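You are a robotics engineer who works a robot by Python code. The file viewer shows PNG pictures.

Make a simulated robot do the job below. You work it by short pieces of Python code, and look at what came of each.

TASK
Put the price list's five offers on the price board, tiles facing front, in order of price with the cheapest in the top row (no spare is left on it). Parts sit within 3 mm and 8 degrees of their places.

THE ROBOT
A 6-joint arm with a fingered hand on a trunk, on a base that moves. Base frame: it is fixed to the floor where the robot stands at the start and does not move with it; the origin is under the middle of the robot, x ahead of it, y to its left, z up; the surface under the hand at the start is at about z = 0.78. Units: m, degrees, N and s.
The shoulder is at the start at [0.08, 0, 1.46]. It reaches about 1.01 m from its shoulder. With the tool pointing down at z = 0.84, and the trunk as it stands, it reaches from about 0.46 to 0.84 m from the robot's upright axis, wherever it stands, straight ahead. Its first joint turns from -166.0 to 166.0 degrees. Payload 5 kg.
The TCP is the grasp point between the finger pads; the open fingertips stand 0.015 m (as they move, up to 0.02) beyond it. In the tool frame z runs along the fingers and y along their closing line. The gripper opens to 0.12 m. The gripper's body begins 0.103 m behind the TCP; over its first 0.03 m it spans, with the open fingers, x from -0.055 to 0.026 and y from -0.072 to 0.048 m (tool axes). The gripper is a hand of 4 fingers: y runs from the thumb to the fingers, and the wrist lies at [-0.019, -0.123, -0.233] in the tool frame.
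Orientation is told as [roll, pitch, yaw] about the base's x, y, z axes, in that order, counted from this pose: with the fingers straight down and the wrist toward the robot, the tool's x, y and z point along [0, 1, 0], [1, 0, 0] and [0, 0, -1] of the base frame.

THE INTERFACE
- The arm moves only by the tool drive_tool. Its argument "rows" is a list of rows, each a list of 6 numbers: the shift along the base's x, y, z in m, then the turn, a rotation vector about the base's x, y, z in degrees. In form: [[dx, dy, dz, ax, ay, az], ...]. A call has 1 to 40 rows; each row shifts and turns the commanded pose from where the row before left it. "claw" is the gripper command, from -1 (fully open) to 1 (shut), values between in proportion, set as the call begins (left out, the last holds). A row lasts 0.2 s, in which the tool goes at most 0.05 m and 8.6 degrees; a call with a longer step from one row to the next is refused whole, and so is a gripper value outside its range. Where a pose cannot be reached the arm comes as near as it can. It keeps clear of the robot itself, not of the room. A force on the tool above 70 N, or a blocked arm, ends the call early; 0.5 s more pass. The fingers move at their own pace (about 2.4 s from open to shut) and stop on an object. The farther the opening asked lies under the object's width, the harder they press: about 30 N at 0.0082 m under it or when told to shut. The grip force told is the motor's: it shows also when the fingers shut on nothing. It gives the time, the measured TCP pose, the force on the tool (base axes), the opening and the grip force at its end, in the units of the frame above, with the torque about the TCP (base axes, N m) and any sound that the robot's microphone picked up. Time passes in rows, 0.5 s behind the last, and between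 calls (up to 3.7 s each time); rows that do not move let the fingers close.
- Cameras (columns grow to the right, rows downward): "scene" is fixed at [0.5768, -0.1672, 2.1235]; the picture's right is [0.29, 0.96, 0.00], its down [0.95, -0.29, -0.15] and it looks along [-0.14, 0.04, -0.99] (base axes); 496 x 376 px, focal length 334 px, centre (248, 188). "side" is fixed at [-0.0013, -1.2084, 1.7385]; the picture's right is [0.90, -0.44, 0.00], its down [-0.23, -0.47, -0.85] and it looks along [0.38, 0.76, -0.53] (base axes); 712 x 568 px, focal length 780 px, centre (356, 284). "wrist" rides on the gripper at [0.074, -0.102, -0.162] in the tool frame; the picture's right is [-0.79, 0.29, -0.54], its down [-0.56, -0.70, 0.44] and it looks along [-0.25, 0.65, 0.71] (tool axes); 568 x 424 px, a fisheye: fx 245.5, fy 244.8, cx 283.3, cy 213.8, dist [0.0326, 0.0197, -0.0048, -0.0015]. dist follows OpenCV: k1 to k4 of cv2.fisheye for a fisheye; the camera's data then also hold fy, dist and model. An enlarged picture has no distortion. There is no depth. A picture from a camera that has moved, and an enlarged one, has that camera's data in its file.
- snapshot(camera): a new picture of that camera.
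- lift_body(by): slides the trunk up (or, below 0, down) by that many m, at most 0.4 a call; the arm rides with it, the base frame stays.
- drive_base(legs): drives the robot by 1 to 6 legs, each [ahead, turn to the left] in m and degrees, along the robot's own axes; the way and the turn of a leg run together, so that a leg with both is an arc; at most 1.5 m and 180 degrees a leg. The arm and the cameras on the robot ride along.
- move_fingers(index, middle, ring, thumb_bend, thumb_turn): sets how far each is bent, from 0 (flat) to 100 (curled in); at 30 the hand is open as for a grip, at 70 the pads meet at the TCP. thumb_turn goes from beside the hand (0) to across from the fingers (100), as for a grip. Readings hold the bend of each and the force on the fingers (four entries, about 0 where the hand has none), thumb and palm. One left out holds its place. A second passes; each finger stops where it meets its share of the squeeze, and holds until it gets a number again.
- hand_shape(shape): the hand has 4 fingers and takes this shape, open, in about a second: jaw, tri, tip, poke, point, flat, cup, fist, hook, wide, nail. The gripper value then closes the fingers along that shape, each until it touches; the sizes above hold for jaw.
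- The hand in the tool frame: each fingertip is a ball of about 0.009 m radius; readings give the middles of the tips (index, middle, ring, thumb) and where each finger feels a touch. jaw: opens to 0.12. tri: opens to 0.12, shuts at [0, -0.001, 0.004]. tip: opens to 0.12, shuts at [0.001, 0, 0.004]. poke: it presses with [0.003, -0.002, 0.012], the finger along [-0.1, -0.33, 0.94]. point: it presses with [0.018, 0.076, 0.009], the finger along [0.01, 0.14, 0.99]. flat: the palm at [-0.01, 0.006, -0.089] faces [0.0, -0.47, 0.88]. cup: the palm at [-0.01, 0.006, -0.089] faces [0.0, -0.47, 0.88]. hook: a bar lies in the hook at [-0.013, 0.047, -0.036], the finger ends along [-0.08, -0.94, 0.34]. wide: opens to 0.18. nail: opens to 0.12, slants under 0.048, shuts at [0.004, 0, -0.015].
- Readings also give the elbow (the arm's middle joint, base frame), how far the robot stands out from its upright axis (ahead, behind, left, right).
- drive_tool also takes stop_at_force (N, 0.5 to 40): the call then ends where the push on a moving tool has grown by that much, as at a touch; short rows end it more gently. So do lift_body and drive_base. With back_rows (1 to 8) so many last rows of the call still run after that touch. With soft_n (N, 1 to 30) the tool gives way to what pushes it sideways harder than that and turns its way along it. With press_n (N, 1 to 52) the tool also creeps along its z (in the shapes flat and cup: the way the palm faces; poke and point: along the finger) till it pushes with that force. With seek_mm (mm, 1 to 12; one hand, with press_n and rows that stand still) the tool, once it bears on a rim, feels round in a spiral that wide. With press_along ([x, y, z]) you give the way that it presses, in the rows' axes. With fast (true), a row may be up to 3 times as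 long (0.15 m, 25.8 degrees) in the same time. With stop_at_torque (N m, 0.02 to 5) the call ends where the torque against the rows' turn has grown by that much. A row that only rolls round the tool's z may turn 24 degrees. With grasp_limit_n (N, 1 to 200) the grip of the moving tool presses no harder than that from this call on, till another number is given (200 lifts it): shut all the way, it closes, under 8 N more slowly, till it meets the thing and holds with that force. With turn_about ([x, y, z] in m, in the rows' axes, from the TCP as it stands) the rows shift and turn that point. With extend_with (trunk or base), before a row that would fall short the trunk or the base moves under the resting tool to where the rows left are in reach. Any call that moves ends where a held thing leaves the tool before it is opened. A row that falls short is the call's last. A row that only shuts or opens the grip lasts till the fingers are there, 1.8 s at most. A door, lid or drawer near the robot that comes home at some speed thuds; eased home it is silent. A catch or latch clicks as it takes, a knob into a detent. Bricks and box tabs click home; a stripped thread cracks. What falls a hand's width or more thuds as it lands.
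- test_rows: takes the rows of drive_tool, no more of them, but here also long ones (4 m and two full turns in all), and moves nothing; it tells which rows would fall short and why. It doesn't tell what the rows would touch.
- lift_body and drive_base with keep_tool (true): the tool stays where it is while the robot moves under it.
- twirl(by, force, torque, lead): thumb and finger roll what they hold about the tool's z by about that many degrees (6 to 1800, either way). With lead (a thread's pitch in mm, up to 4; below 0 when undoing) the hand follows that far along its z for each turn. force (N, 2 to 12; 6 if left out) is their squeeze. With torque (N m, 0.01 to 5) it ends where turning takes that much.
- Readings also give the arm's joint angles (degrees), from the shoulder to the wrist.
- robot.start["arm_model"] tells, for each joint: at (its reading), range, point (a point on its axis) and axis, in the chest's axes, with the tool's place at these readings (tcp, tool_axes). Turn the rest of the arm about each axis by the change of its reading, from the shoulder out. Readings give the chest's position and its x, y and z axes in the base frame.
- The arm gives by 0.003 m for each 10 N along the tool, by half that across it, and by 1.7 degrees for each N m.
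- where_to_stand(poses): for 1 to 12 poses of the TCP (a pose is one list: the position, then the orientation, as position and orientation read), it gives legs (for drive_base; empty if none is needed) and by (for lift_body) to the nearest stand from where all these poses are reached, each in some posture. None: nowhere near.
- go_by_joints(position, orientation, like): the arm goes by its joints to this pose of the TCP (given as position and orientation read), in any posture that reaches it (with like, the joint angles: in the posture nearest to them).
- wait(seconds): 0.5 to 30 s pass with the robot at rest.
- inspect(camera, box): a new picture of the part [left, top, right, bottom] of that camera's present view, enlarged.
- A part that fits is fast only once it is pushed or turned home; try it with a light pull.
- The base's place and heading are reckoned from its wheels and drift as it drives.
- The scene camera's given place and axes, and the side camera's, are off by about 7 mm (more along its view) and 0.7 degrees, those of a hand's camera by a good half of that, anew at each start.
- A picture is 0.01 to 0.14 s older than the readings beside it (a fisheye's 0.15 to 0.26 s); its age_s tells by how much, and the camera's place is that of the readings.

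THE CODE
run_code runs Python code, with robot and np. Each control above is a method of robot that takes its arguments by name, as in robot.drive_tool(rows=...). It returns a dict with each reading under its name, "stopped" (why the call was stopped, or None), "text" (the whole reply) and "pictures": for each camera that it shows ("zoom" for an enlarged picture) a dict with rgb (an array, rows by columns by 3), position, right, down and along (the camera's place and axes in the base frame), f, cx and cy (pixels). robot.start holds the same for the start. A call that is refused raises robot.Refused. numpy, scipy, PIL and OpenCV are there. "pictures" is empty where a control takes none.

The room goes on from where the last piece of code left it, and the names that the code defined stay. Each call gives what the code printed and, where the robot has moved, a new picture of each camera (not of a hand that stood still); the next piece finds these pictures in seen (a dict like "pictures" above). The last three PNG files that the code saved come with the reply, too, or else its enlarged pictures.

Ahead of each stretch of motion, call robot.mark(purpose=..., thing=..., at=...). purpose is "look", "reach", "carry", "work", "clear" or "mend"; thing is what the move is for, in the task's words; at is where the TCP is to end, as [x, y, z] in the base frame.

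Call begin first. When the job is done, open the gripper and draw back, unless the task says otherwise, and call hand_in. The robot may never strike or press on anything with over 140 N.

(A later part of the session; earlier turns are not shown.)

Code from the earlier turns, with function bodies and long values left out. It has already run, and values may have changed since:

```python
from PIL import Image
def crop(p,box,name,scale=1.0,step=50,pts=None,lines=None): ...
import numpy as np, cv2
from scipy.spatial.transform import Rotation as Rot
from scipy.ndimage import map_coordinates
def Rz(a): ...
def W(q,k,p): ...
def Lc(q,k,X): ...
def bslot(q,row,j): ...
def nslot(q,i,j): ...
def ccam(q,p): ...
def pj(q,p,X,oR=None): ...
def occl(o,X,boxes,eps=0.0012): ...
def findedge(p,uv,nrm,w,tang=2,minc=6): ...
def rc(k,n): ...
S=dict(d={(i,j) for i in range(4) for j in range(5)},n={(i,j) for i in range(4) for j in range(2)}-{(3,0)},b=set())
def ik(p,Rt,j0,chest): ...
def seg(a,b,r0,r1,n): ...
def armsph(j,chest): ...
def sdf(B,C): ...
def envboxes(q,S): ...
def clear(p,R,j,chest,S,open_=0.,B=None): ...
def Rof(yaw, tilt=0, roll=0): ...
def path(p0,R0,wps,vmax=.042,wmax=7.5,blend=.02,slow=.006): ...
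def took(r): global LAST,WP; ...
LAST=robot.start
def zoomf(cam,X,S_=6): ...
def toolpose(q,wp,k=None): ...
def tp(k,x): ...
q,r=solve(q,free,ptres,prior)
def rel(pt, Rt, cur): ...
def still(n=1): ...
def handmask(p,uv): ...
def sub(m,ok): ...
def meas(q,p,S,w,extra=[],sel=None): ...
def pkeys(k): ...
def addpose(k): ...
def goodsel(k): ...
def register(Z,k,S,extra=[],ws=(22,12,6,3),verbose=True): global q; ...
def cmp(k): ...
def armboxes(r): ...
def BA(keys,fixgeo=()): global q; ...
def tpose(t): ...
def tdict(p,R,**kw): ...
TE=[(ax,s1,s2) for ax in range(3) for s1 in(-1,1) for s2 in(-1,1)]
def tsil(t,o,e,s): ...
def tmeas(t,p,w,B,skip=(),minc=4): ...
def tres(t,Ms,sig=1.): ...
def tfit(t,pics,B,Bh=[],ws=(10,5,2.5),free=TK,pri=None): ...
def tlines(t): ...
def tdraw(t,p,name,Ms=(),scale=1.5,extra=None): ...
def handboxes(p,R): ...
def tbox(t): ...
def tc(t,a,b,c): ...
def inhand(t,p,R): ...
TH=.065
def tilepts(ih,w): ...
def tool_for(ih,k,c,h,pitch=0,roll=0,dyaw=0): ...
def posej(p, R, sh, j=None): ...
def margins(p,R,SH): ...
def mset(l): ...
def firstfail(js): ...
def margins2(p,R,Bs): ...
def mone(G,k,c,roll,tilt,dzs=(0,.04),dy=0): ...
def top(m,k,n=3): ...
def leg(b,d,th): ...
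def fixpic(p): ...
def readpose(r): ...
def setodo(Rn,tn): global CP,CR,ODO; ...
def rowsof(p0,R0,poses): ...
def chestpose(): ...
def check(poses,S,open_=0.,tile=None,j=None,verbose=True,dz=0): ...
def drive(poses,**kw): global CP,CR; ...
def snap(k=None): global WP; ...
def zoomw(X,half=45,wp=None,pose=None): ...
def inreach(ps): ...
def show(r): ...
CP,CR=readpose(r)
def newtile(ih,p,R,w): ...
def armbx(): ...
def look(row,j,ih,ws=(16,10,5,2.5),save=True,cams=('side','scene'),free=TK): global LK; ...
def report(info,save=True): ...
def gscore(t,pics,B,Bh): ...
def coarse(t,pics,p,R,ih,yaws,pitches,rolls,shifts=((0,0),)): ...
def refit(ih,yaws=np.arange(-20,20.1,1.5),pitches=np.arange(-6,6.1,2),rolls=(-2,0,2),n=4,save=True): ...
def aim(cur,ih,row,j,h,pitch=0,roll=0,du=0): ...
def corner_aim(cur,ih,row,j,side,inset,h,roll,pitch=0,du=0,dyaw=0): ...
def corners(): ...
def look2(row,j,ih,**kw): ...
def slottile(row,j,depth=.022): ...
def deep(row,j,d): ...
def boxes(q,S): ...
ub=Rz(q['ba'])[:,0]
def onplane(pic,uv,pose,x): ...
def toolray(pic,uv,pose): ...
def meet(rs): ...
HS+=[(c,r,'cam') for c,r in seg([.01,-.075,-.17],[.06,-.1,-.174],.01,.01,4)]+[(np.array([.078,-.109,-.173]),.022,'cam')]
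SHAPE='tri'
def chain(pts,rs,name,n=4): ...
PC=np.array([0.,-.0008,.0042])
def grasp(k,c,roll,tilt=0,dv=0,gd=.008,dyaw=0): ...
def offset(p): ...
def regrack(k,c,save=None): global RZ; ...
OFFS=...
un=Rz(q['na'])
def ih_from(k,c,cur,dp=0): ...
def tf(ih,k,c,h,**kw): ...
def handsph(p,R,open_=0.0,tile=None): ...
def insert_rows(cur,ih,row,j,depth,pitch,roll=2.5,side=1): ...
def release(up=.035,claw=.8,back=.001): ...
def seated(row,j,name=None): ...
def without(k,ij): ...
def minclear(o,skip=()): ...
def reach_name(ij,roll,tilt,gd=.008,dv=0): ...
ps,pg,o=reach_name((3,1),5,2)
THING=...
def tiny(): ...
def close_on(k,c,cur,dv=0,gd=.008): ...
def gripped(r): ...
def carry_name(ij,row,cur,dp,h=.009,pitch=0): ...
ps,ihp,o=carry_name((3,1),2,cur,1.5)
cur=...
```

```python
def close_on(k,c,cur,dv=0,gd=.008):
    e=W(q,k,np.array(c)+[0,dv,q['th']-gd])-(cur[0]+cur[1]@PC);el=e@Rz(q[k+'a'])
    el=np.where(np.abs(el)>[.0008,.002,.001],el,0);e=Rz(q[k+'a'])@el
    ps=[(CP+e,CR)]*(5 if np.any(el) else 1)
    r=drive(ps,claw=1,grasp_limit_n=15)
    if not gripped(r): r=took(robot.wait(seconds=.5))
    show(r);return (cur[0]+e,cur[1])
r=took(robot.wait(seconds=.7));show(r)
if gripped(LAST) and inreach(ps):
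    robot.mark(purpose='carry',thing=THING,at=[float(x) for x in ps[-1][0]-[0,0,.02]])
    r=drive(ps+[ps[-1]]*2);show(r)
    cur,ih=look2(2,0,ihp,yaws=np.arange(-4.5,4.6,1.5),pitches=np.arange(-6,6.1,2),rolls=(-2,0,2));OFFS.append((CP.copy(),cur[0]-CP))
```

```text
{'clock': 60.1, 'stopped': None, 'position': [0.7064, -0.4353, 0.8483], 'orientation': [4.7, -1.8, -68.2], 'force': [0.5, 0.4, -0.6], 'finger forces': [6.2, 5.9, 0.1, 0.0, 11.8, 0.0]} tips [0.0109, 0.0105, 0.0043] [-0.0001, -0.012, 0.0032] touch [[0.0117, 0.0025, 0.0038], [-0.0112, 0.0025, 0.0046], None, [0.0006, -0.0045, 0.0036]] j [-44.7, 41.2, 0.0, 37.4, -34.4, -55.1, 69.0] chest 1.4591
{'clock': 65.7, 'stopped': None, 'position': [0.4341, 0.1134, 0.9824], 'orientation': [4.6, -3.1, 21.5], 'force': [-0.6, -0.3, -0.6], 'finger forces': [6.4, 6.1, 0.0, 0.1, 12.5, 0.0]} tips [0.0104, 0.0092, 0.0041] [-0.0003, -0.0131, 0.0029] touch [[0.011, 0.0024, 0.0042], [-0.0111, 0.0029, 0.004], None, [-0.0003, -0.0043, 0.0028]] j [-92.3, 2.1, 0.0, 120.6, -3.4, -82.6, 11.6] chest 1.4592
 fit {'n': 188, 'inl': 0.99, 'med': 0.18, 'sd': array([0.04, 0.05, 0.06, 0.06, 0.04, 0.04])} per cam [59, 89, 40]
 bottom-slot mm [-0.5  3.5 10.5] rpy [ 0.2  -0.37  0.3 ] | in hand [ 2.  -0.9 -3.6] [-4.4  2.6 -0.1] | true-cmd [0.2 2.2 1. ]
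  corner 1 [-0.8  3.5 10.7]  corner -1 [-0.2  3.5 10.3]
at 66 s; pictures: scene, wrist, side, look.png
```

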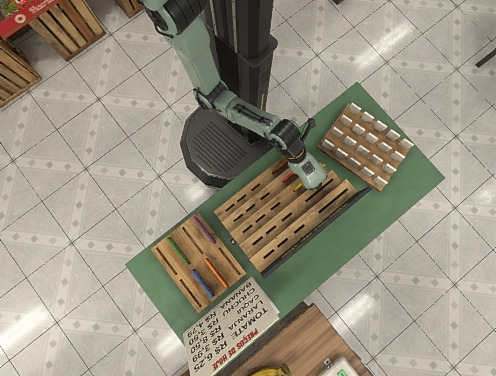

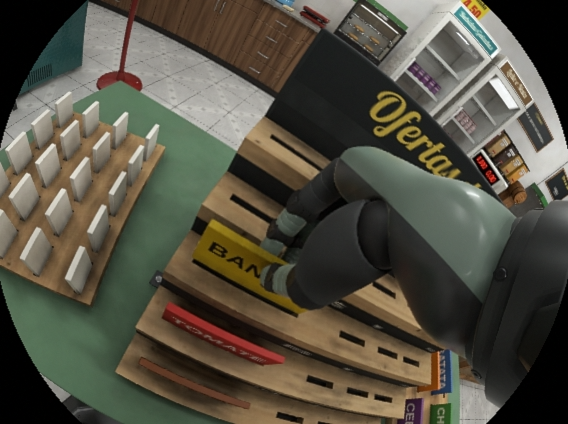

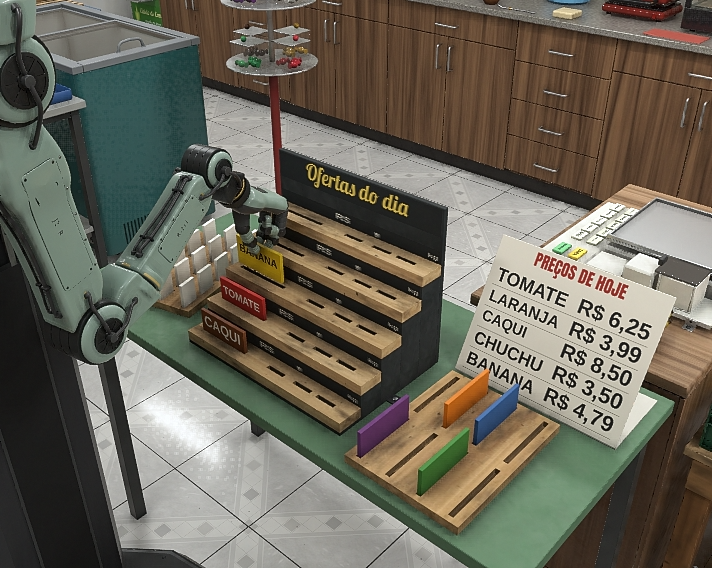

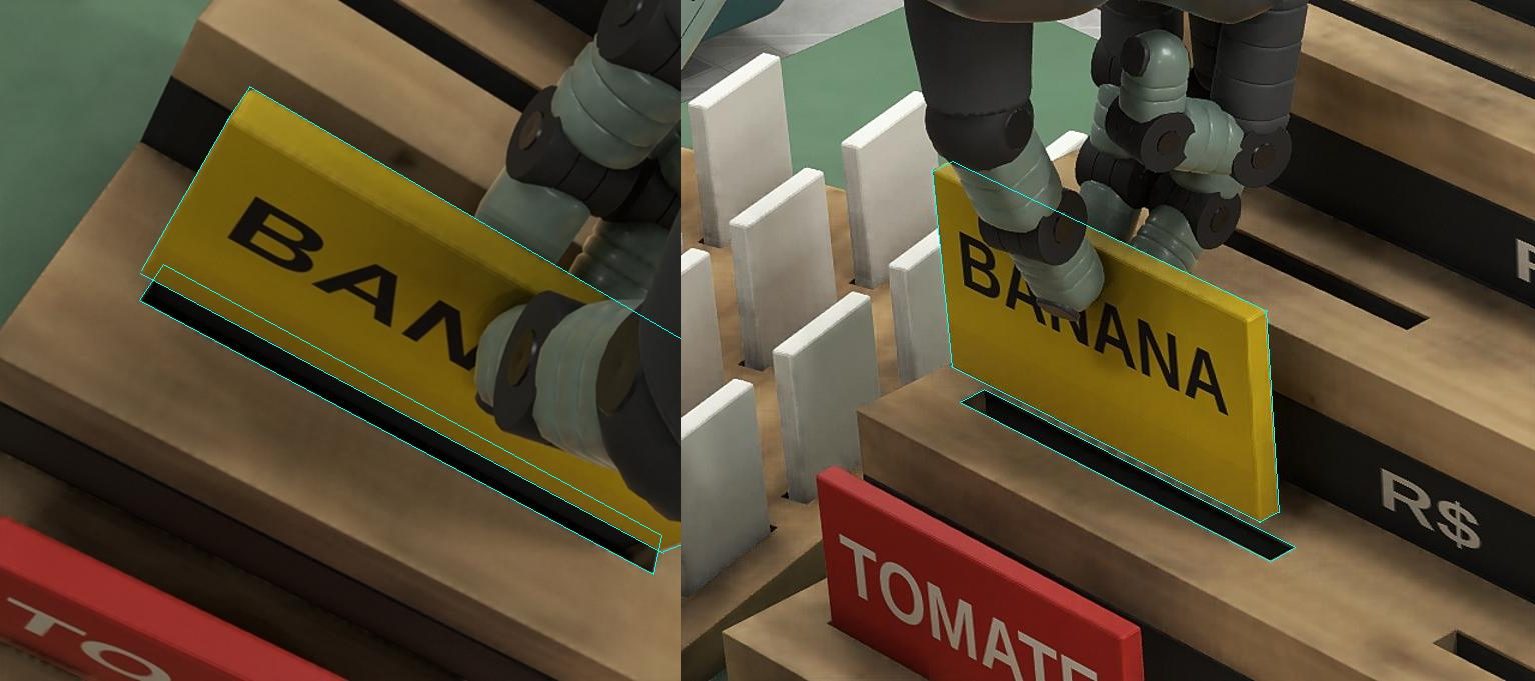

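```python
def insert_rows(cur,ih,row,j,depth,pitch,roll=2.5,side=1,ins=.002):
    L=[(ins,.004,roll,pitch*.6),(ins,.001,roll,pitch),(ins*.6,-.002,roll,pitch),(-.0002,-.0035,roll*.5,pitch),(0,-.005,0,pitch),(0,-depth,0,pitch)]
    return [corner_aim(cur,ih,row,j,side,i,h,ro,pi,du=min(h,0)*np.tan(np.radians(pi))*.5) for i,h,ro,pi in L]
def depth_now(cur0,CP0,CR0,ih,row,j):
    p,R=readpose(LAST);p=p+cur0[0]-RD0;a=p+R@ih[0];B=R@ih[1];return (Lc(q,'b',a-B[:,2]*TH)-bslot(q,row,j)[0])*1000
def insert(cur,ih,row,j,depth=.010,pitch=-2,force=3.5,**kw):
    global RD0
    RD0=readpose(LAST)[0];c0=(CP.copy(),CR.copy())
    r=drive(insert_rows(cur,ih,row,j,depth,pitch,**kw),stop_at_force=force);show(r)
    d=depth_now(cur,*c0,ih,row,j);print(' bottom now',d.round(1));return d
d=insert(cur,ih,2,0)
z=zoomf('side',CP-[0,0,.02]);crop(z,(0,0,712,568),'a.png',1.,0)
```

```text
{'clock': 67.4, 'stopped': None, 'position': [0.4337, 0.1086, 0.9613], 'orientation': [4.3, -4.5, 21.5], 'force': [0.1, -0.1, -0.1], 'finger forces': [6.7, 6.4, 0.1, 0.0, 12.4, 0.0]} tips [0.0104, 0.0092, 0.0041] [-0.0003, -0.0131, 0.0029] touch [[0.011, 0.0035, 0.0049], [-0.0108, 0.0025, 0.0038], None, [-0.0007, -0.005, 0.0032]] j [-92.0, -0.4, 0.0, 119.2, -3.8, -77.3, 11.5] chest 1.4592
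 bottom now [ -0.9  -1.2 -10.6]
at 67 s; pictures: scene, wrist, side, a.png
```

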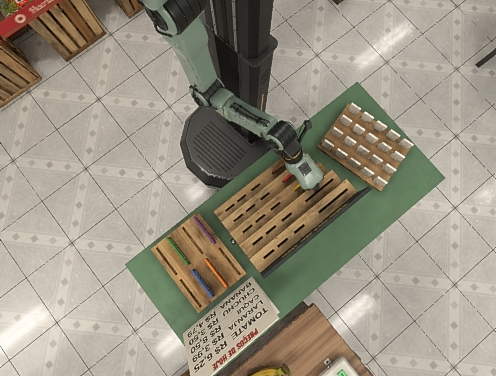

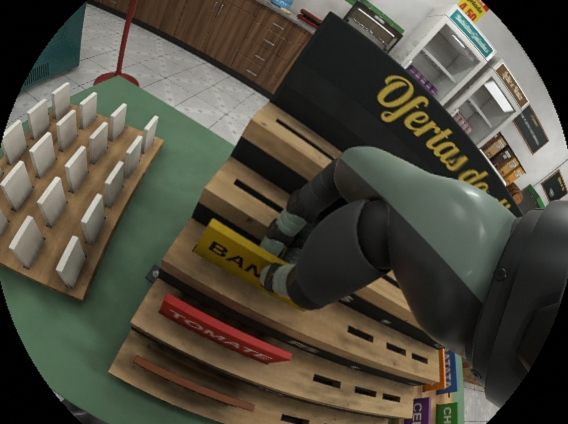

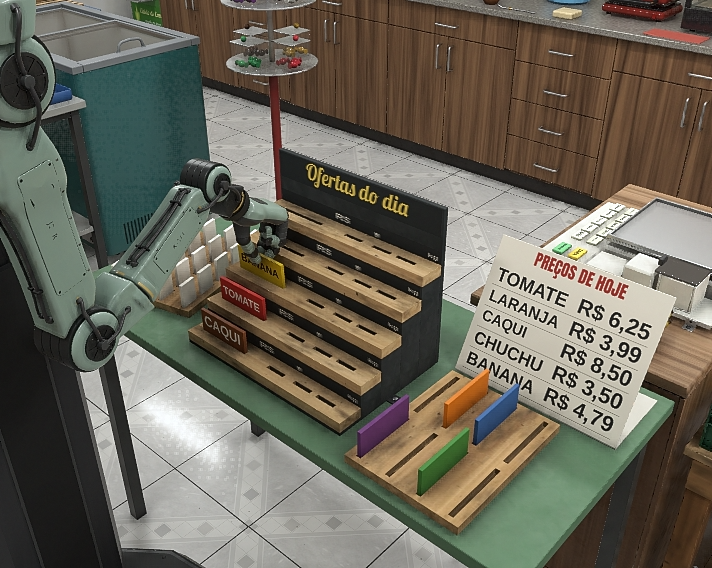

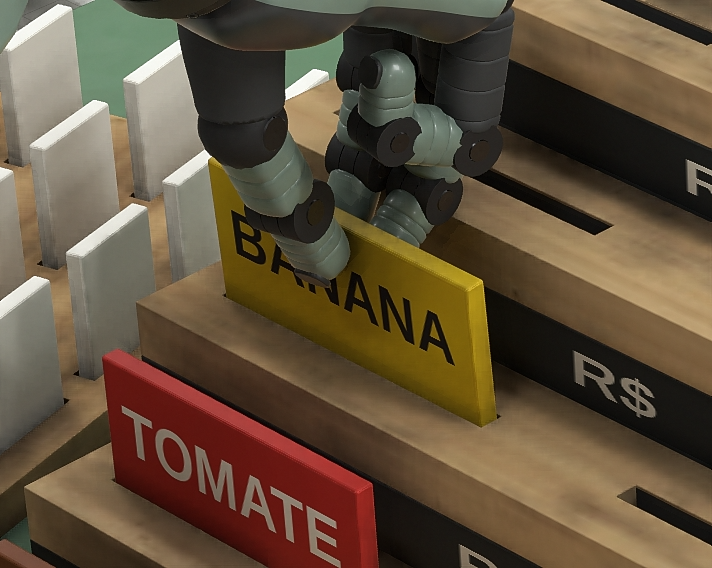

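```python
release();S['b'].add((2,0));seated(2,0,'a.png')
for roll,tilt,dv in((5,0,-.02),(8,0,-.02),(10,0,-.02),(10,0,-.01),(10,2,-.02),(5,0,-.03),(12,0,-.02)):
    g=grasp('n',nslot(q,1,1),roll,tilt,dv);o,J,e=check([g],without('n',(1,1)),.01,j=np.array([-50,15,90,-20,-60,60.]),verbose=False)
    print(roll,tilt,dv,{k:v[0] for k,v in o.items() if k not in('upper','elbow')})
```

```text
{'clock': 69.5, 'stopped': None, 'position': [0.4327, 0.1081, 0.9955], 'orientation': [4.3, -4.5, 21.5], 'force': [0.8, 1.1, -0.3], 'finger forces': [0.0, 0.0, 0.1, 0.0, 0.0, 0.0]} tips [0.0105, 0.0148, 0.0035] [-0.0005, -0.0166, 0.0032] touch None j [-92.1, 1.7, 0.0, 123.1, -3.8, -83.4, 11.1] chest 1.4592
[]
 seated (2, 0) top above step mm 50.4 48 0.92
5 0 -0.02 {'fore': 0.066, 'wrist': 0.041, 'palm': 0.046, 'cam': 0.01, 'index': 0.024, 'thumb': 0.036, 'curl': 0.039, 'mid': 0.018}
8 0 -0.02 {'fore': 0.075, 'wrist': 0.051, 'palm': 0.048, 'cam': 0.012, 'index': 0.024, 'thumb': 0.036, 'curl': 0.038, 'mid': 0.017}
10 0 -0.02 {'fore': 0.078, 'wrist': 0.054, 'palm': 0.05, 'cam': 0.013, 'index': 0.024, 'thumb': 0.036, 'curl': 0.037, 'mid': 0.017}
10 0 -0.01 {'fore': 0.072, 'wrist': 0.048, 'palm': 0.045, 'cam': 0.013, 'index': 0.024, 'thumb': 0.036, 'curl': 0.037, 'mid': 0.017}
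10 2 -0.02 {'fore': 0.074, 'wrist': 0.049, 'palm': 0.045, 'cam': 0.006, 'index': 0.025, 'thumb': 0.035, 'curl': 0.038, 'mid': 0.018}
5 0 -0.03 {'fore': 0.075, 'wrist': 0.05, 'palm': 0.05, 'cam': 0.01, 'index': 0.024, 'thumb': 0.036, 'curl': 0.039, 'mid': 0.018}
12 0 -0.02 {'fore': 0.08, 'wrist': 0.055, 'palm': 0.052, 'cam': 0.016, 'index': 0.024, 'thumb': 0.036, 'curl': 0.036, 'mid': 0.016}
at 69 s; pictures: scene, wrist, side, a.png
```

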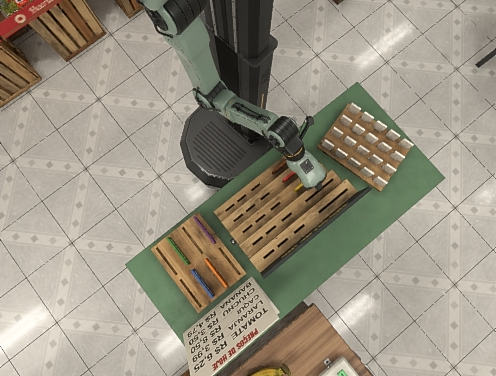

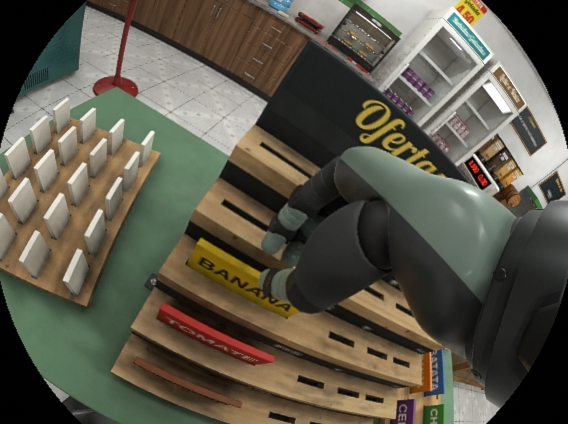

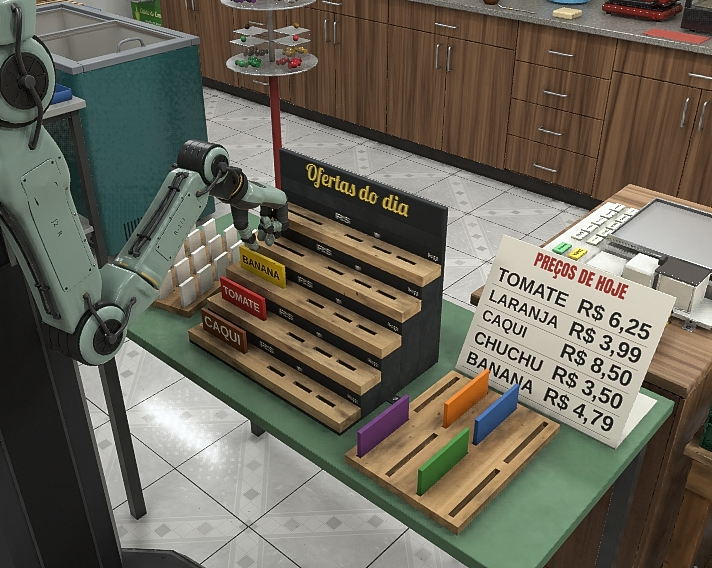

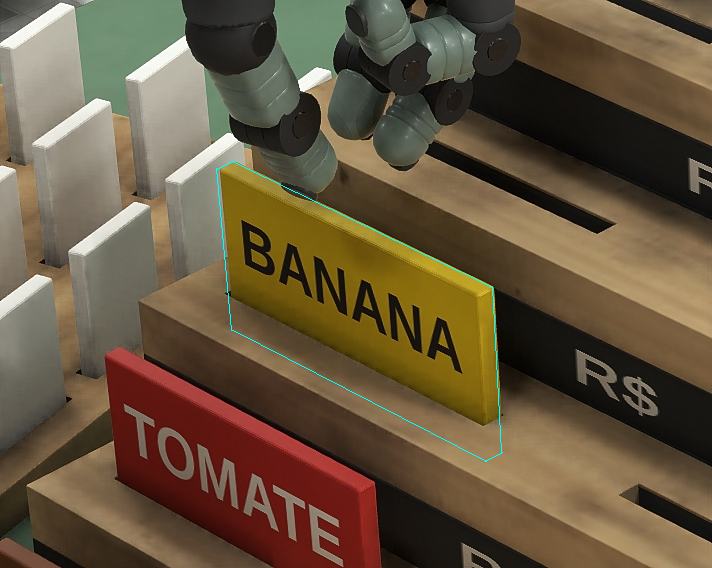

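```python
ps,pg,o=reach_name((1,1),10,-2,.0085,-.015)
if minclear(o)>.012 and inreach(ps):
    THING='LARANJA tile';robot.mark(purpose='reach',thing=THING,at=[float(x) for x in pg])
    r=drive(ps+[ps[-1]]*2,claw=.57);show(r);cur=regrack('n',nslot(q,1,1));tiny()
```

```text
20 rows; clear {'upper': (0.271, 14), 'elbow': (0.252, 15), 'fore': (0.079, 19), 'wrist': (0.054, 19), 'palm': (0.052, 19), 'cam': (0.02, 19), 'index': (0.024, 19), 'thumb': (0.028, 0), 'curl': (0.036, 19), 'mid': (0.016, 19)} 
 jmin [-91.   2.  70. -28. -94.  12.] jmax [-51.  23. 129.  -1. -69.  69.] ikerr 0.0
{'clock': 74.0, 'stopped': None, 'position': [0.6456, -0.3193, 0.8486], 'orientation': [9.9, 2.2, -68.5], 'force': [-0.9, -0.4, -0.4], 'finger forces': [0.1, 0.0, 0.0, 0.0, 0.0, 0.1]} tips [0.0108, 0.021, 0.0032] [-0.0005, -0.0232, 0.0028] touch None j [-52.2, 22.6, 0.0, 70.6, -27.5, -69.5, 68.7] chest 1.4592
p19 n 76 inl 0.84 med 0.19 corr [ 0.38  1.42 -0.88 -0.31  0.38 -0.17]
 pinch-slot mm [ -2.9 -13.7  -7.4] true-cmd [-0.1  2.7  0.8] [-0.02  0.54  0.04]
at 74 s; pictures: scene, wrist, side, z.png
```

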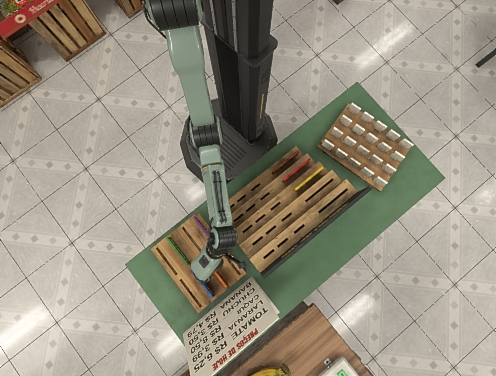

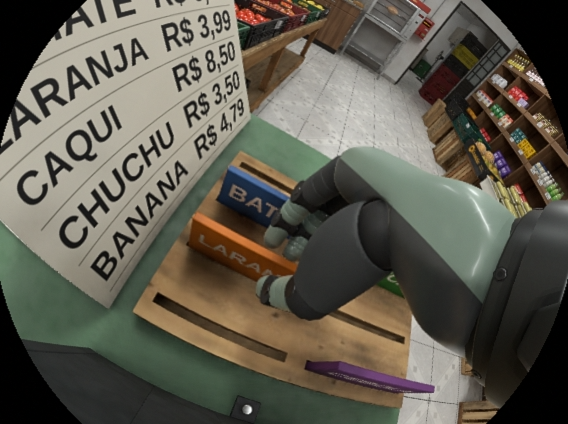

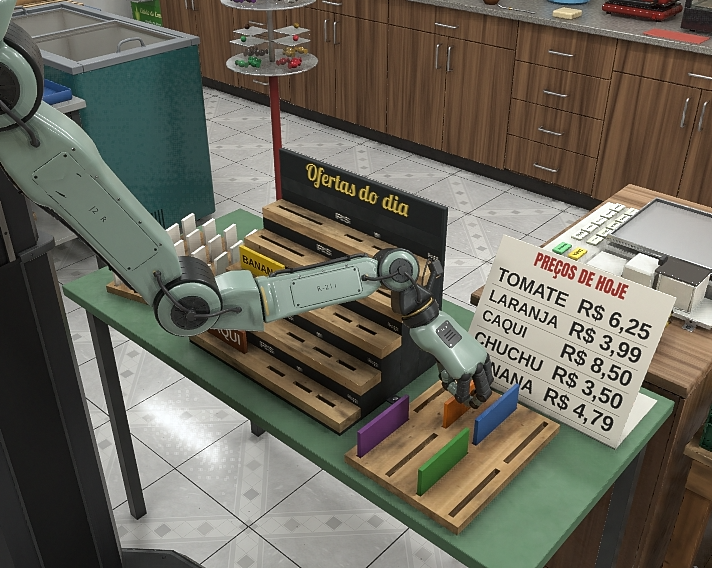

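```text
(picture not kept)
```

```python
cur=close_on('n',nslot(q,1,1),cur,-.014,.0085)
ps,ihp,o=carry_name((1,1),3,cur,3)
if gripped(LAST) and minclear(o)>.006 and inreach(ps):
    robot.mark(purpose='carry',thing=THING,at=[float(x) for x in ps[-1][0]-[0,0,.02]])
    r=drive(ps+[ps[-1]]*2);show(r)
    cur,ih=look2(3,0,ihp,yaws=np.arange(-4.5,4.6,1.5),pitches=np.arange(-6,6.1,2),rolls=(-2,0,2));OFFS.append((CP.copy(),cur[0]-CP))
```

```text
{'clock': 76.0, 'stopped': None, 'position': [0.6461, -0.3234, 0.8475], 'orientation': [9.9, 2.2, -68.5], 'force': [0.0, -1.0, 0.1], 'finger forces': [6.6, 6.5, 0.1, 0.0, 12.7, 0.0]} tips [0.0111, 0.0102, 0.0048] [-0.0001, -0.0124, 0.0024] touch [[0.0112, 0.0029, 0.0046], [-0.0118, 0.0034, 0.0038], None, [0.0, -0.0045, 0.0032]] j [-51.9, 22.9, 0.0, 70.0, -27.5, -69.0, 68.6] chest 1.4592
21 rows; clear {'upper': (0.246, 16), 'elbow': (0.237, 14), 'fore': (0.107, 0), 'wrist': (0.08, 0), 'palm': (0.037, 20), 'cam': (0.046, 0), 'index': (0.015, 20), 'thumb': (0.033, 20), 'curl': (0.041, 20), 'mid': (0.011, 20), 'tile': (0.008, 20)} 
 jmin [ -86.   13.   77.  -26. -106.    3.] jmax [-47.  23. 128.  13. -75.  65.] ikerr 0.0
{'clock': 81.2, 'stopped': None, 'position': [0.4916, 0.1182, 1.03], 'orientation': [9.4, -0.5, 21.5], 'force': [0.1, 0.5, -0.8], 'finger forces': [6.2, 6.5, 0.1, 0.0, 12.6, 0.1]} tips [0.0115, 0.0093, 0.0044] [-0.0001, -0.0124, 0.0024] touch [[0.011, 0.0031, 0.0031], [-0.0119, 0.0028, 0.0044], None, [-0.0015, -0.0046, 0.0035]] j [-85.9, 13.4, 0.0, 115.4, 4.6, -90.4, 9.4] chest 1.4592
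 fit {'n': 166, 'inl': 0.95, 'med': 0.33, 'sd': array([0.06, 0.07, 0.1 , 0.1 , 0.06, 0.04])} per cam [69, 65, 32]
 bottom-slot mm [-0.3 -0.8  7.1] rpy [-1.51  1.09 -1.5 ] | in hand [15.8  0.3  0.5] [-10.9   1.4  -1.7] | true-cmd [-0.1  1.5  1.2]
  corner 1 [ 1.3 -0.8  5.4]  corner -1 [-2.  -0.7  8.8]
at 81 s; pictures: scene, wrist, side, look.png
```

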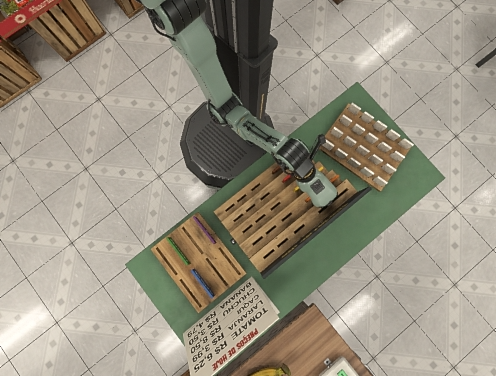

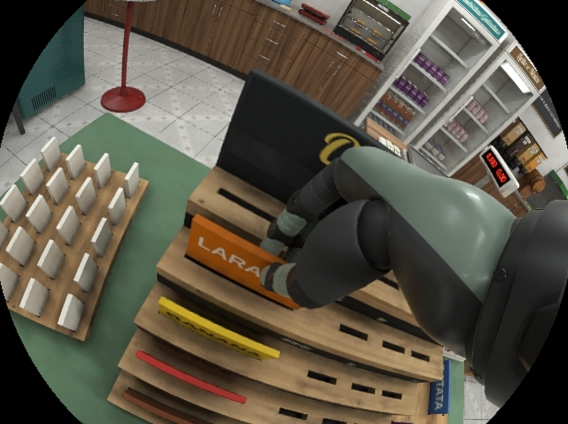

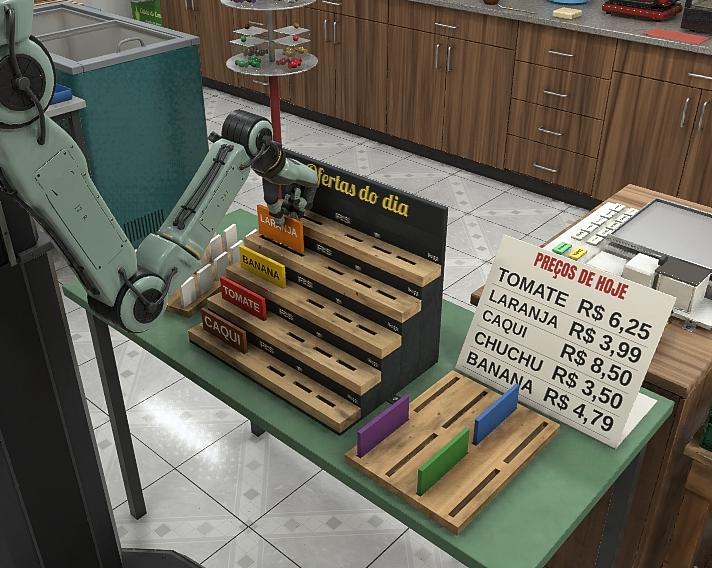

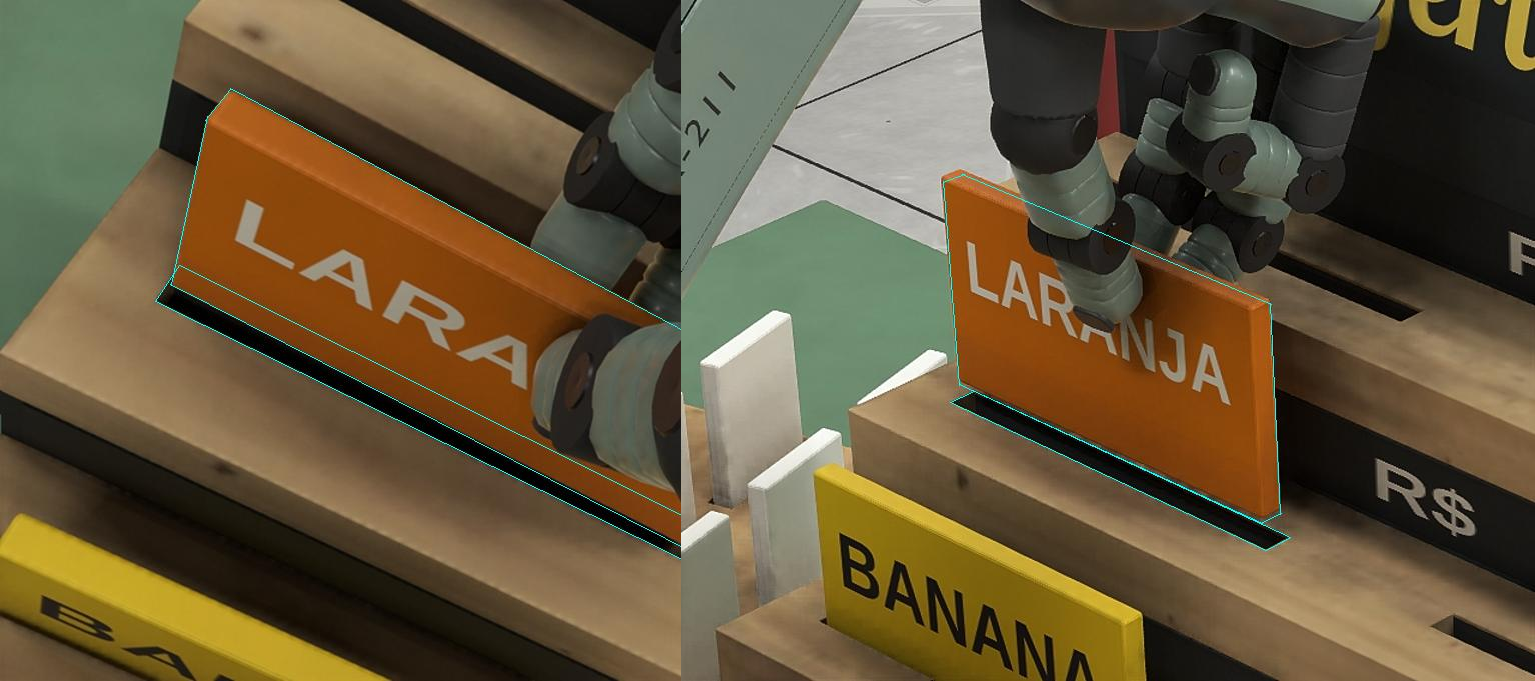

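```python
lib11=r'''
def sig(x): return 1/(1+np.exp(-np.clip(x,-30,30)))
def tilemask(t,p):
    if '_m' in p: return p['_m']
    im=cv2.GaussianBlur(np.asarray(p['rgb']).astype(np.float32),(0,0),1.0);H,Wd=im.shape[:2]
    a,R=tpose(t);o,_=ccam(q,p);sgn=-1 if (o-a)@R[:,0]<0 else 1
    g=np.array([[sgn*.004,b*t['w']/2,-c*t['h']] for b in np.linspace(-.8,.8,15) for c in np.linspace(.15,.9,12)]);uv=pj(q,p,a+g@R.T)
    ok=(uv[:,0]>1)&(uv[:,0]<Wd-1)&(uv[:,1]>1)&(uv[:,1]<H-1)
    if p['cam']=='wrist': ok&=~handmask(p,uv)
    px=im[uv[ok,1].astype(int),uv[ok,0].astype(int)];ch=lambda x:(x+2)/(x+2).sum(-1,keepdims=True);c=ch(im);I=im.max(-1)
    white=t['w']<.1;bg=[np.array([.43,.335,.235]),np.array([.47,.33,.2]),np.array([.29,.41,.30])]
    if white: c0=np.array([.35,.335,.315]);Ir=np.percentile(px.max(-1),70)
    else:
        bg.append(np.array([.335,.335,.33]));cs=ch(px);d=np.min([np.linalg.norm(cs-b,axis=1) for b in bg],0);k=d>np.percentile(d,50)
        c0=np.median(cs[k],0);Ir=np.median(px[k].max(-1))
    dt=np.linalg.norm(c-c0,axis=2);db=np.min([np.linalg.norm(c-b,axis=2) for b in bg],0)
    p['_m']=(sig((db-dt*(1 if white else .8))/.01)*sig((I-.42*Ir)/(.04*Ir))).astype(np.float32);return p['_m']
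def maskedge(p,M,uv,nr,w):
    s=np.arange(-w-3,w+3.01,.5);tg=np.stack([-nr[:,1],nr[:,0]],1);pr=0
    for k in(-2,0,2):
        xy=uv[:,None]+nr[:,None]*s[None,:,None]+k*tg[:,None]-.5;pr=pr+map_coordinates(M,[xy[...,1],xy[...,0]],order=1,mode='nearest')/3
    g=pr[:,:-10]-pr[:,10:]+.5*(pr[:,4:-6]-pr[:,6:-4]);ss=s[5:-5];i=np.argmax(g*(1-.3*(ss/(w+1))**2),1);n=np.arange(len(i))
    ok=g[n,i]>.6;off=ss[i];o2,k2,_=findedge(p,uv+nr*off[:,None],nr,1.5,minc=3)
    return np.where(k2,off+o2,off),ok
def tmeas(t,p,w,B,skip=(),minc=4):
    o,Rc=ccam(q,p);out=[];H,Wd=p['rgb'].shape[:2];M=tilemask(t,p);cu=pj(q,p,tbox(t)[0],(o,Rc))
    for e in range(12):
        L=[t['tt'],t['w'],t['h']][TE[e][0]]
        s=np.array([.3,.43,.57,.7]) if L<.02 else np.linspace(.003/L,1-.003/L,int(L/.0025))
        X,d,sil=tsil(t,o,e,s)
        if not sil: continue
        uv=pj(q,p,X,(o,Rc));ok=(uv[:,0]>w+4)&(uv[:,0]<Wd-w-4)&(uv[:,1]>w+4)&(uv[:,1]<H-w-4)&~occl(o,X,B,.0005)
        if p['cam']=='wrist': ok&=~handmask(p,uv)
        if not ok.any(): continue
        X,s,uv=X[ok],s[ok],uv[ok];tg=pj(q,p,X+d*.001,(o,Rc))-uv;tg/=np.linalg.norm(tg,axis=1)[:,None];nr=np.stack([-tg[:,1],tg[:,0]],1)
        nr*=np.sign(((uv-cu)*nr).sum(1))[:,None];off,ok=maskedge(p,M,uv,nr,w)
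        if ok.any(): out.append(dict(p=p,oR=(o,Rc),e=e,s=s[ok],uv=(uv+nr*off[:,None])[ok],nr=nr[ok]))
    return out
def refit2(ih,yaws=(0,),pitches=(0,),save=True,ws=(30,18,9,4,2.5)):
    p,R=LK['p'],LK['R'];pics=[LK['Z'][0]]+LK['F'];t0=newtile(ih,p,R,LK['t']['w']);B=boxes(q,S);Bh=handboxes(p,R)+armbx();best=None
    for x in pics: x.pop('_m',None);tilemask(t0,x)
    for y in yaws:
        for pi in pitches:
            a,Bm=tpose(t0);tt=dict(t0);tt.update(tdict(a,Bm@Rot.from_euler('yz',[pi,y],degrees=True).as_matrix()))
            try: t,Ms,info=tfit(tt,pics,B,Bh,ws=ws)
            except Exception as ex: print(ex);continue
            v=info['n']*info['inl']
            if best is None or v>best[0]: best=(v,t,Ms,info)
    LK.update(t=best[1],Ms=best[2],info=best[3]);o=report(best[3],save);corners();return o
'''
open('lib11.py','w').write(lib11); exec(lib11)
cur,ih=refit2(ihp)
Image.fromarray((np.hstack([LK['Z'][0]['_m'],LK['F'][0]['_m']])*255).astype(np.uint8)).save('m.png')
```

```text
fit {'n': 187, 'inl': 0.95, 'med': 0.22, 'sd': array([0.04, 0.09, 0.08, 0.06, 0.04, 0.03])} per cam [83, 104, 0]
 bottom-slot mm [-0.9 -1.4  9. ] rpy [-1.66  0.72 -1.29] | in hand [15.6 -0.7 -1.5] [-11.    1.1  -1.5] | true-cmd [-0.1  1.5  1.2]
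  corner 1 [ 0.5 -1.5  7.1]  corner -1 [-2.4 -1.4 10.9]
at 81 s; pictures: look.png, m.png
```

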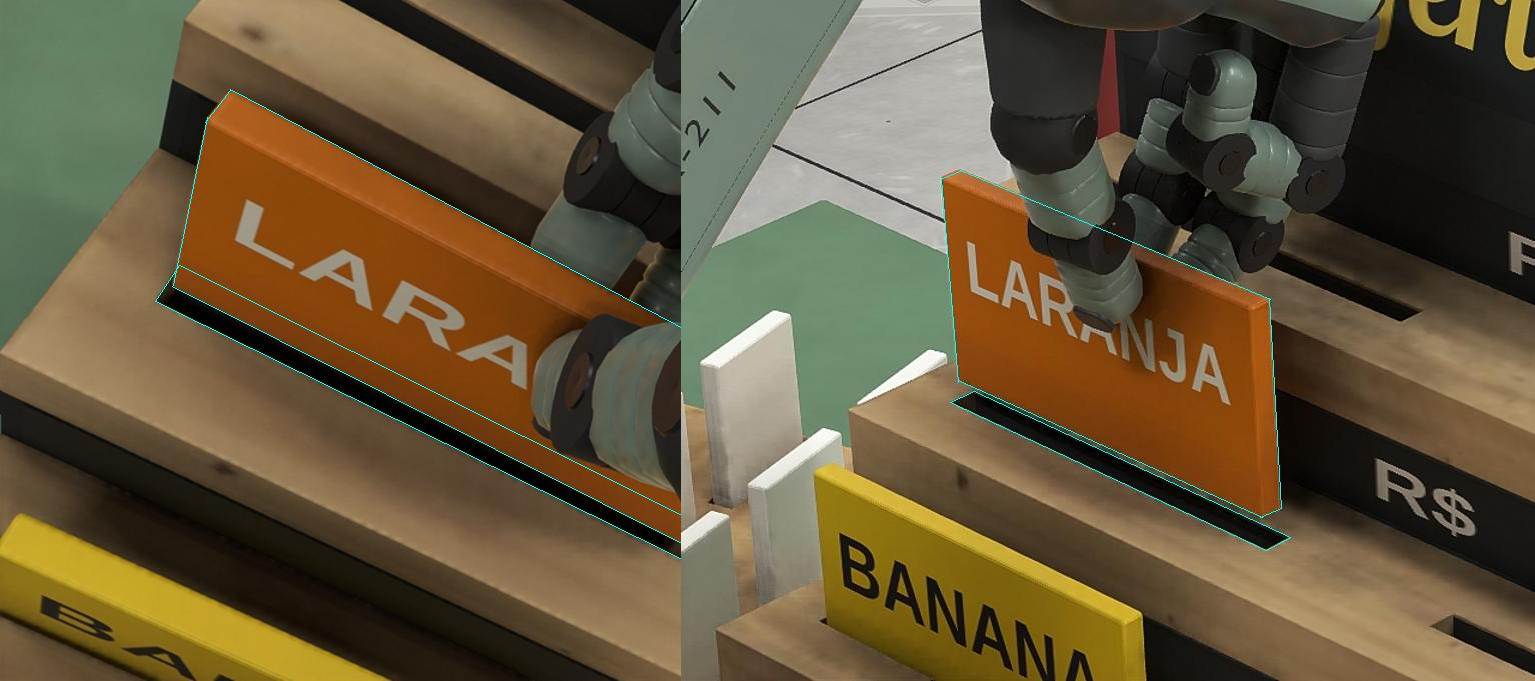

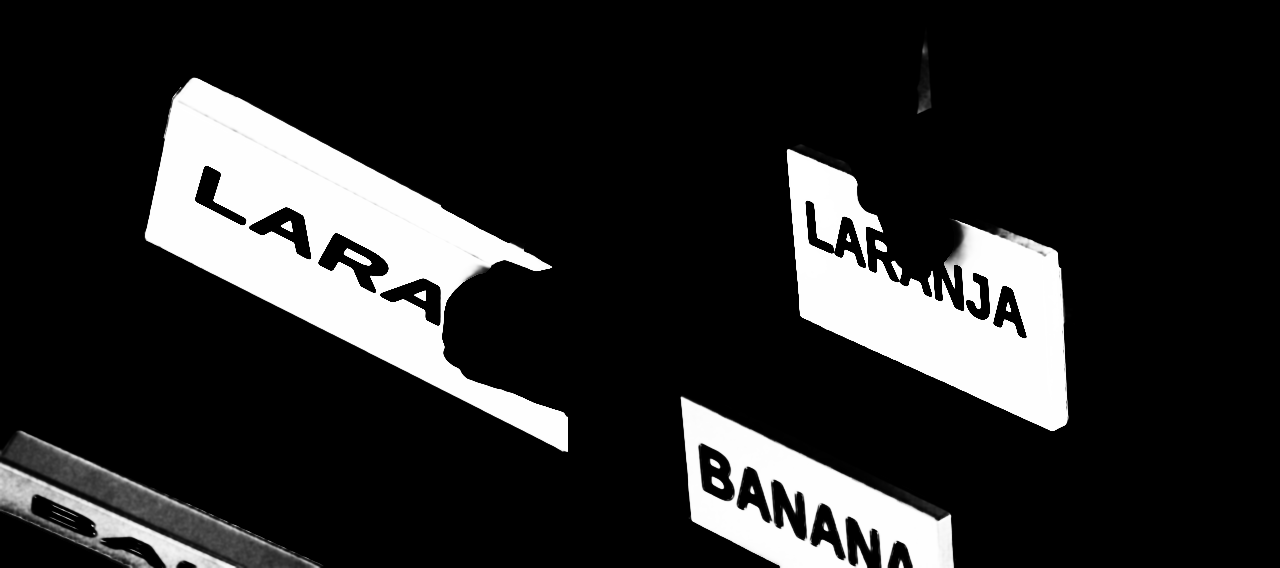

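```python
def look3(row,j,ih,**kw):
    import io,contextlib
    with contextlib.redirect_stdout(io.StringIO()) as f_:
        try: look(row,j,ih,ws=(5,),save=False,cams=('side',))
        except Exception as e: print(e)
    print(f_.getvalue().split('\n')[0]);return refit2(ih,**kw)
d=insert(cur,ih,3,0,.0085,-2.5)
if d[2]<-6:
    release();S['b'].add((3,0));seated(3,0,'a.png')
```

```text
STOPPED stopped in row 6: the force on the tool changed by as much as was asked; the commanded pose now lies on the row's line, as far along as the tool got
{'clock': 83.3, 'stopped': "stopped in row 6: the force on the tool changed by as much as was asked; the commanded pose now lies on the row's line, as far along as the tool got", 'position': [0.4917, 0.1182, 1.0133], 'orientation': [10.6, -4.0, 22.7], 'force': [0.1, 0.4, 0.6], 'finger forces': [6.2, 7.9, 0.0, 0.0, 13.0, 0.1]} tips [0.0115, 0.0093, 0.0044] [-0.0009, -0.012, 0.0023] touch [[0.0104, 0.0033, 0.0048], [-0.0117, 0.0028, 0.0036], None, [-0.0012, -0.0051, 0.0022]] j [-84.8, 9.9, 0.0, 115.4, 6.9, -83.7, 7.4] chest 1.4591
 bottom now [ 2.5 -0.1 -7.4]
{'clock': 85.3, 'stopped': None, 'position': [0.4907, 0.117, 1.049], 'orientation': [10.6, -3.9, 22.7], 'force': [-0.3, -0.4, 0.0], 'finger forces': [0.1, 0.0, 0.0, 0.0, 0.0, 0.0]} tips [0.0119, 0.015, 0.0051] [-0.0001, -0.0157, 0.0031] touch None j [-84.7, 12.4, 0.0, 118.7, 7.0, -89.5, 8.1] chest 1.4592
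[]
 seated (3, 0) top above step mm 50.3 60 0.55
at 85 s; pictures: scene, wrist, side, a.png
```

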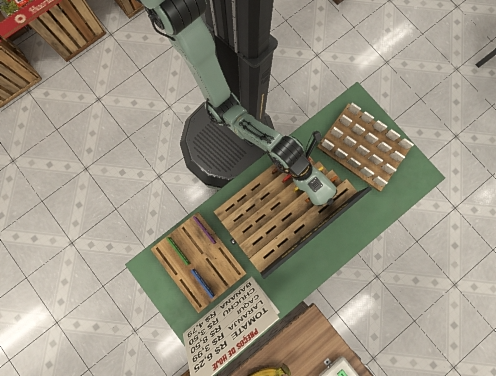

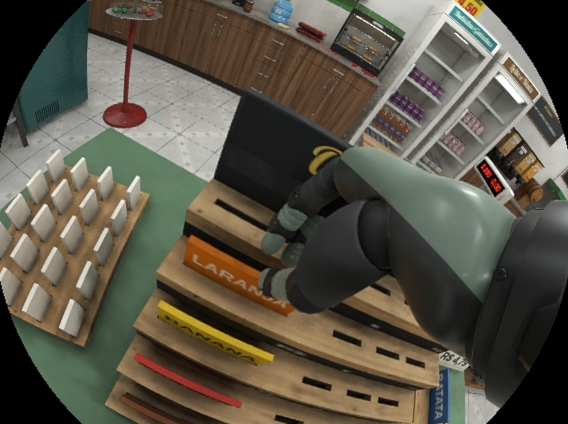

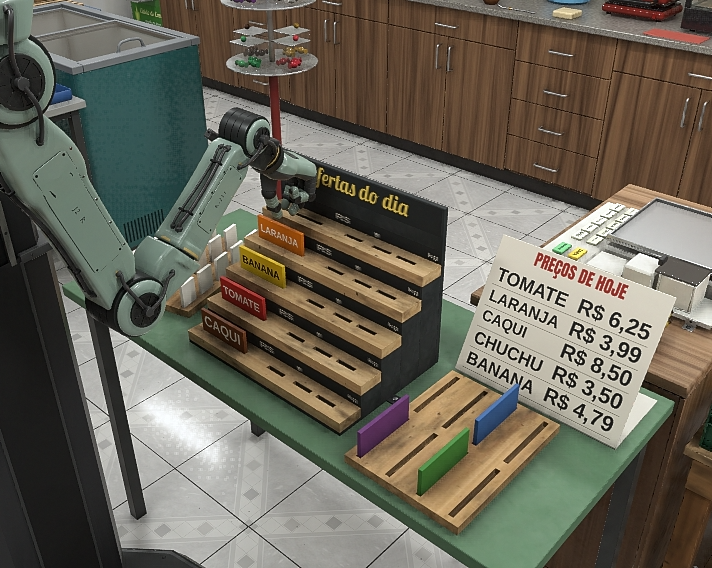

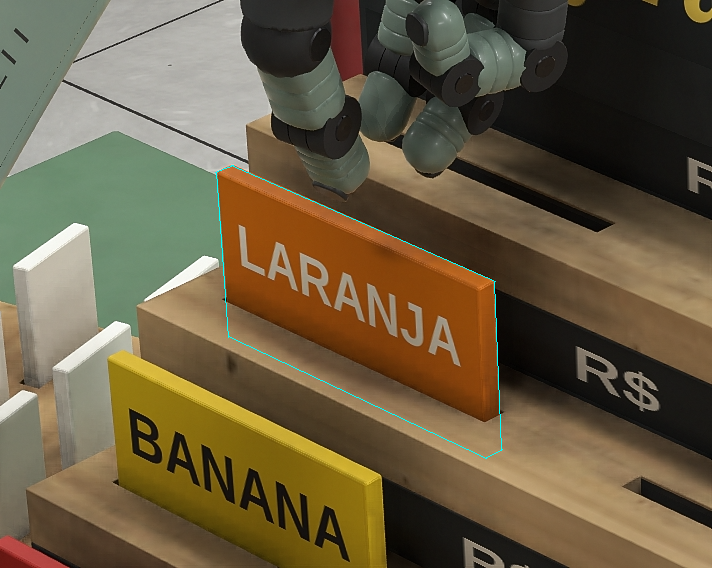

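```python
def handsph(p,R,open_=0.0,tile=None):
    o=open_;L=list(HS);xi=.011 if SHAPE=='tri' else .003;oc=min(o,.005)*1.3
    L+=chain([[xi,.009+o,.005],[xi,.018+o*.85,-.012],[.01,.027+o*.55,-.042],[.011,.036,-.095]],[.009,.0105,.012,.012],'index')+[(np.array([xi,.0185+o,.002]),.0035,'index')]
    L+=chain([[0,-.013-o,.004],[-.002,-.026-o*.7,-.027],[-.004,-.041-o*.3,-.069],[-.005,-.05,-.115]],[.01,.013,.016,.02],'thumb')
    L+=chain([[-.034,-.011,-.057],[-.036,.02+oc*.5,-.042],[-.038,.032,-.095]],[.012,.012,.012],'curl')
    if SHAPE=='tri': L+=chain([[-.012,.009+o,.0055],[-.013,.022+o*.9,-.010],[-.014,.040+o*.6,-.041],[-.014,.036,-.098]],[.009,.0115,.012,.012],'mid')+[(np.array([-.012,.0175+o,.008]),.0035,'mid')]
    else: L+=chain([[-.012,-.008,-.05],[-.013,.024+oc,-.039],[-.014,.036,-.098]],[.012,.012,.012],'curl',6)
    return [(p+R@c,r,n) for c,r,n in L]
SHAPE='tip';PC=np.array([.0013,-.0012,.0042])
for ip in(3,6,9):
  g=grasp('n',nslot(q,2,0),3,ip,0,.008,-4);ihx=ih_from('n',nslot(q,2,0),g)
  for lean in(5,7,9):
    g=tool_for(ihx,'b',bslot(q,4,0)[0],-.007,-lean);print(ip,lean,[{k:v[0] for k,v in check([g],S,o,verbose=False)[0].items() if k in('palm','index','curl','elbow')} for o in(0,.005)])
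```

```text
3 5 [{'elbow': 0.239, 'palm': 0.03, 'index': -0.001, 'curl': 0.003}, {'elbow': 0.239, 'palm': 0.03, 'index': -0.003, 'curl': -0.003}]
3 7 [{'elbow': 0.242, 'palm': 0.033, 'index': 0.003, 'curl': 0.007}, {'elbow': 0.242, 'palm': 0.033, 'index': 0.0, 'curl': 0.0}]
3 9 [{'elbow': 0.247, 'palm': 0.036, 'index': 0.007, 'curl': 0.01}, {'elbow': 0.247, 'palm': 0.036, 'index': 0.004, 'curl': 0.004}]
6 5 [{'elbow': 0.243, 'palm': 0.033, 'index': 0.002, 'curl': 0.006}, {'elbow': 0.243, 'palm': 0.033, 'index': -0.001, 'curl': -0.001}]
6 7 [{'elbow': 0.248, 'palm': 0.036, 'index': 0.006, 'curl': 0.009}, {'elbow': 0.248, 'palm': 0.036, 'index': 0.003, 'curl': 0.003}]
6 9 [{'elbow': 0.253, 'palm': 0.04, 'index': 0.01, 'curl': 0.013}, {'elbow': 0.253, 'palm': 0.04, 'index': 0.007, 'curl': 0.007}]
9 5 [{'elbow': 0.249, 'palm': 0.037, 'index': 0.005, 'curl': 0.008}, {'elbow': 0.249, 'palm': 0.037, 'index': 0.002, 'curl': 0.002}]
9 7 [{'elbow': 0.255, 'palm': 0.04, 'index': 0.008, 'curl': 0.012}, {'elbow': 0.255, 'palm': 0.04, 'index': 0.006, 'curl': 0.006}]
9 9 [{'elbow': 0.26, 'palm': 0.044, 'index': 0.012, 'curl': 0.015}, {'elbow': 0.26, 'palm': 0.044, 'index': 0.009, 'curl': 0.009}]
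at 85 s; pictures: none, as the robot has not moved
```

```python
THING='CHUCHU tile';pg,Rg=grasp('n',nslot(q,2,0),3,9,0,.008,-4);pc=pg-offset(pg)
SHAPE='tri';c=Lc(q,'b',CP)
ps=path(CP,CR,[(W(q,'b',[c[0]-.015,c[1]-.04,c[2]+.02]),Rof(12,4,10)),(W(q,'b',[.11,.06,.24]),Rof(-25,5,7))],blend=.03);o,_,_=check(ps,S,.01)
if minclear(o)>.012 and inreach(ps):
    robot.mark(purpose='reach',thing=THING,at=[float(x) for x in pg])
    r=drive(ps);r=took(robot.hand_shape(shape='tip'));SHAPE='tip'
    ps=path(CP,CR,[(pc+[0,0,.085]-un[:,0]*.006,Rg),(pc,Rg)],blend=.035);o,_,_=check(ps,without('n',(2,0)),.01);check(ps[:8],S,.055)
    if minclear(o)>.012 and inreach(ps):
        r=drive(ps+[ps[-1]]*2,claw=.57);show(r);cur=regrack('n',nslot(q,2,0));tiny()
```

```text
12 rows; clear {'upper': (0.261, 0), 'elbow': (0.258, 0), 'fore': (0.217, 0), 'wrist': (0.208, 0), 'palm': (0.051, 0), 'cam': (0.186, 0), 'index': (0.031, 0), 'thumb': (0.03, 0), 'curl': (0.052, 0), 'mid': (0.026, 0)} 
 jmin [-85.   5. 119. -13. -94.   9.] jmax [-63.  12. 130.   6. -90.  25.] ikerr 0.0
14 rows; clear {'upper': (0.279, 9), 'elbow': (0.265, 9), 'fore': (0.132, 13), 'wrist': (0.1, 13), 'palm': (0.106, 13), 'cam': (0.078, 13), 'index': (0.04, 13), 'thumb': (0.033, 13), 'curl': (0.081, 13)} 
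 jmin [-62.   4.  83. -38. -93.  25.] jmax [-44.  11. 129. -14. -68.  63.] ikerr 0.0
8 rows; clear {'upper': (0.283, 7), 'elbow': (0.269, 7), 'fore': (0.22, 7), 'wrist': (0.192, 7), 'palm': (0.148, 0), 'cam': (0.142, 7), 'index': (0.071, 0), 'thumb': (0.081, 6), 'curl': (0.12, 2)} 
 jmin [-62.   4. 107. -31. -93.  25.] jmax [-48.   8. 129. -14. -82.  46.] ikerr 0.0
{'clock': 93.0, 'stopped': None, 'position': [0.5384, -0.4329, 0.8481], 'orientation': [3.5, -8.8, -72.2], 'force': [-0.3, 0.7, 0.0], 'finger forces': [0.1, 0.0, 0.0, 0.1, 0.1, 0.0]} tips [0.0017, 0.0219, 0.0048] [0.0003, -0.0237, 0.0023] touch None j [-43.5, 10.9, 0.0, 84.1, -37.8, -67.8, 63.1] chest 1.4592
p21 n 162 inl 0.91 med 0.41 corr [-0.63  1.57 -1.07 -0.38  0.1  -0.02]
 pinch-slot mm [-1.1 -1.3 -6.7] true-cmd [-1.5  0.7  0.9] [ 0.03 -0.44  0.22]
at 93 s; pictures: scene, wrist, side, z.png
```

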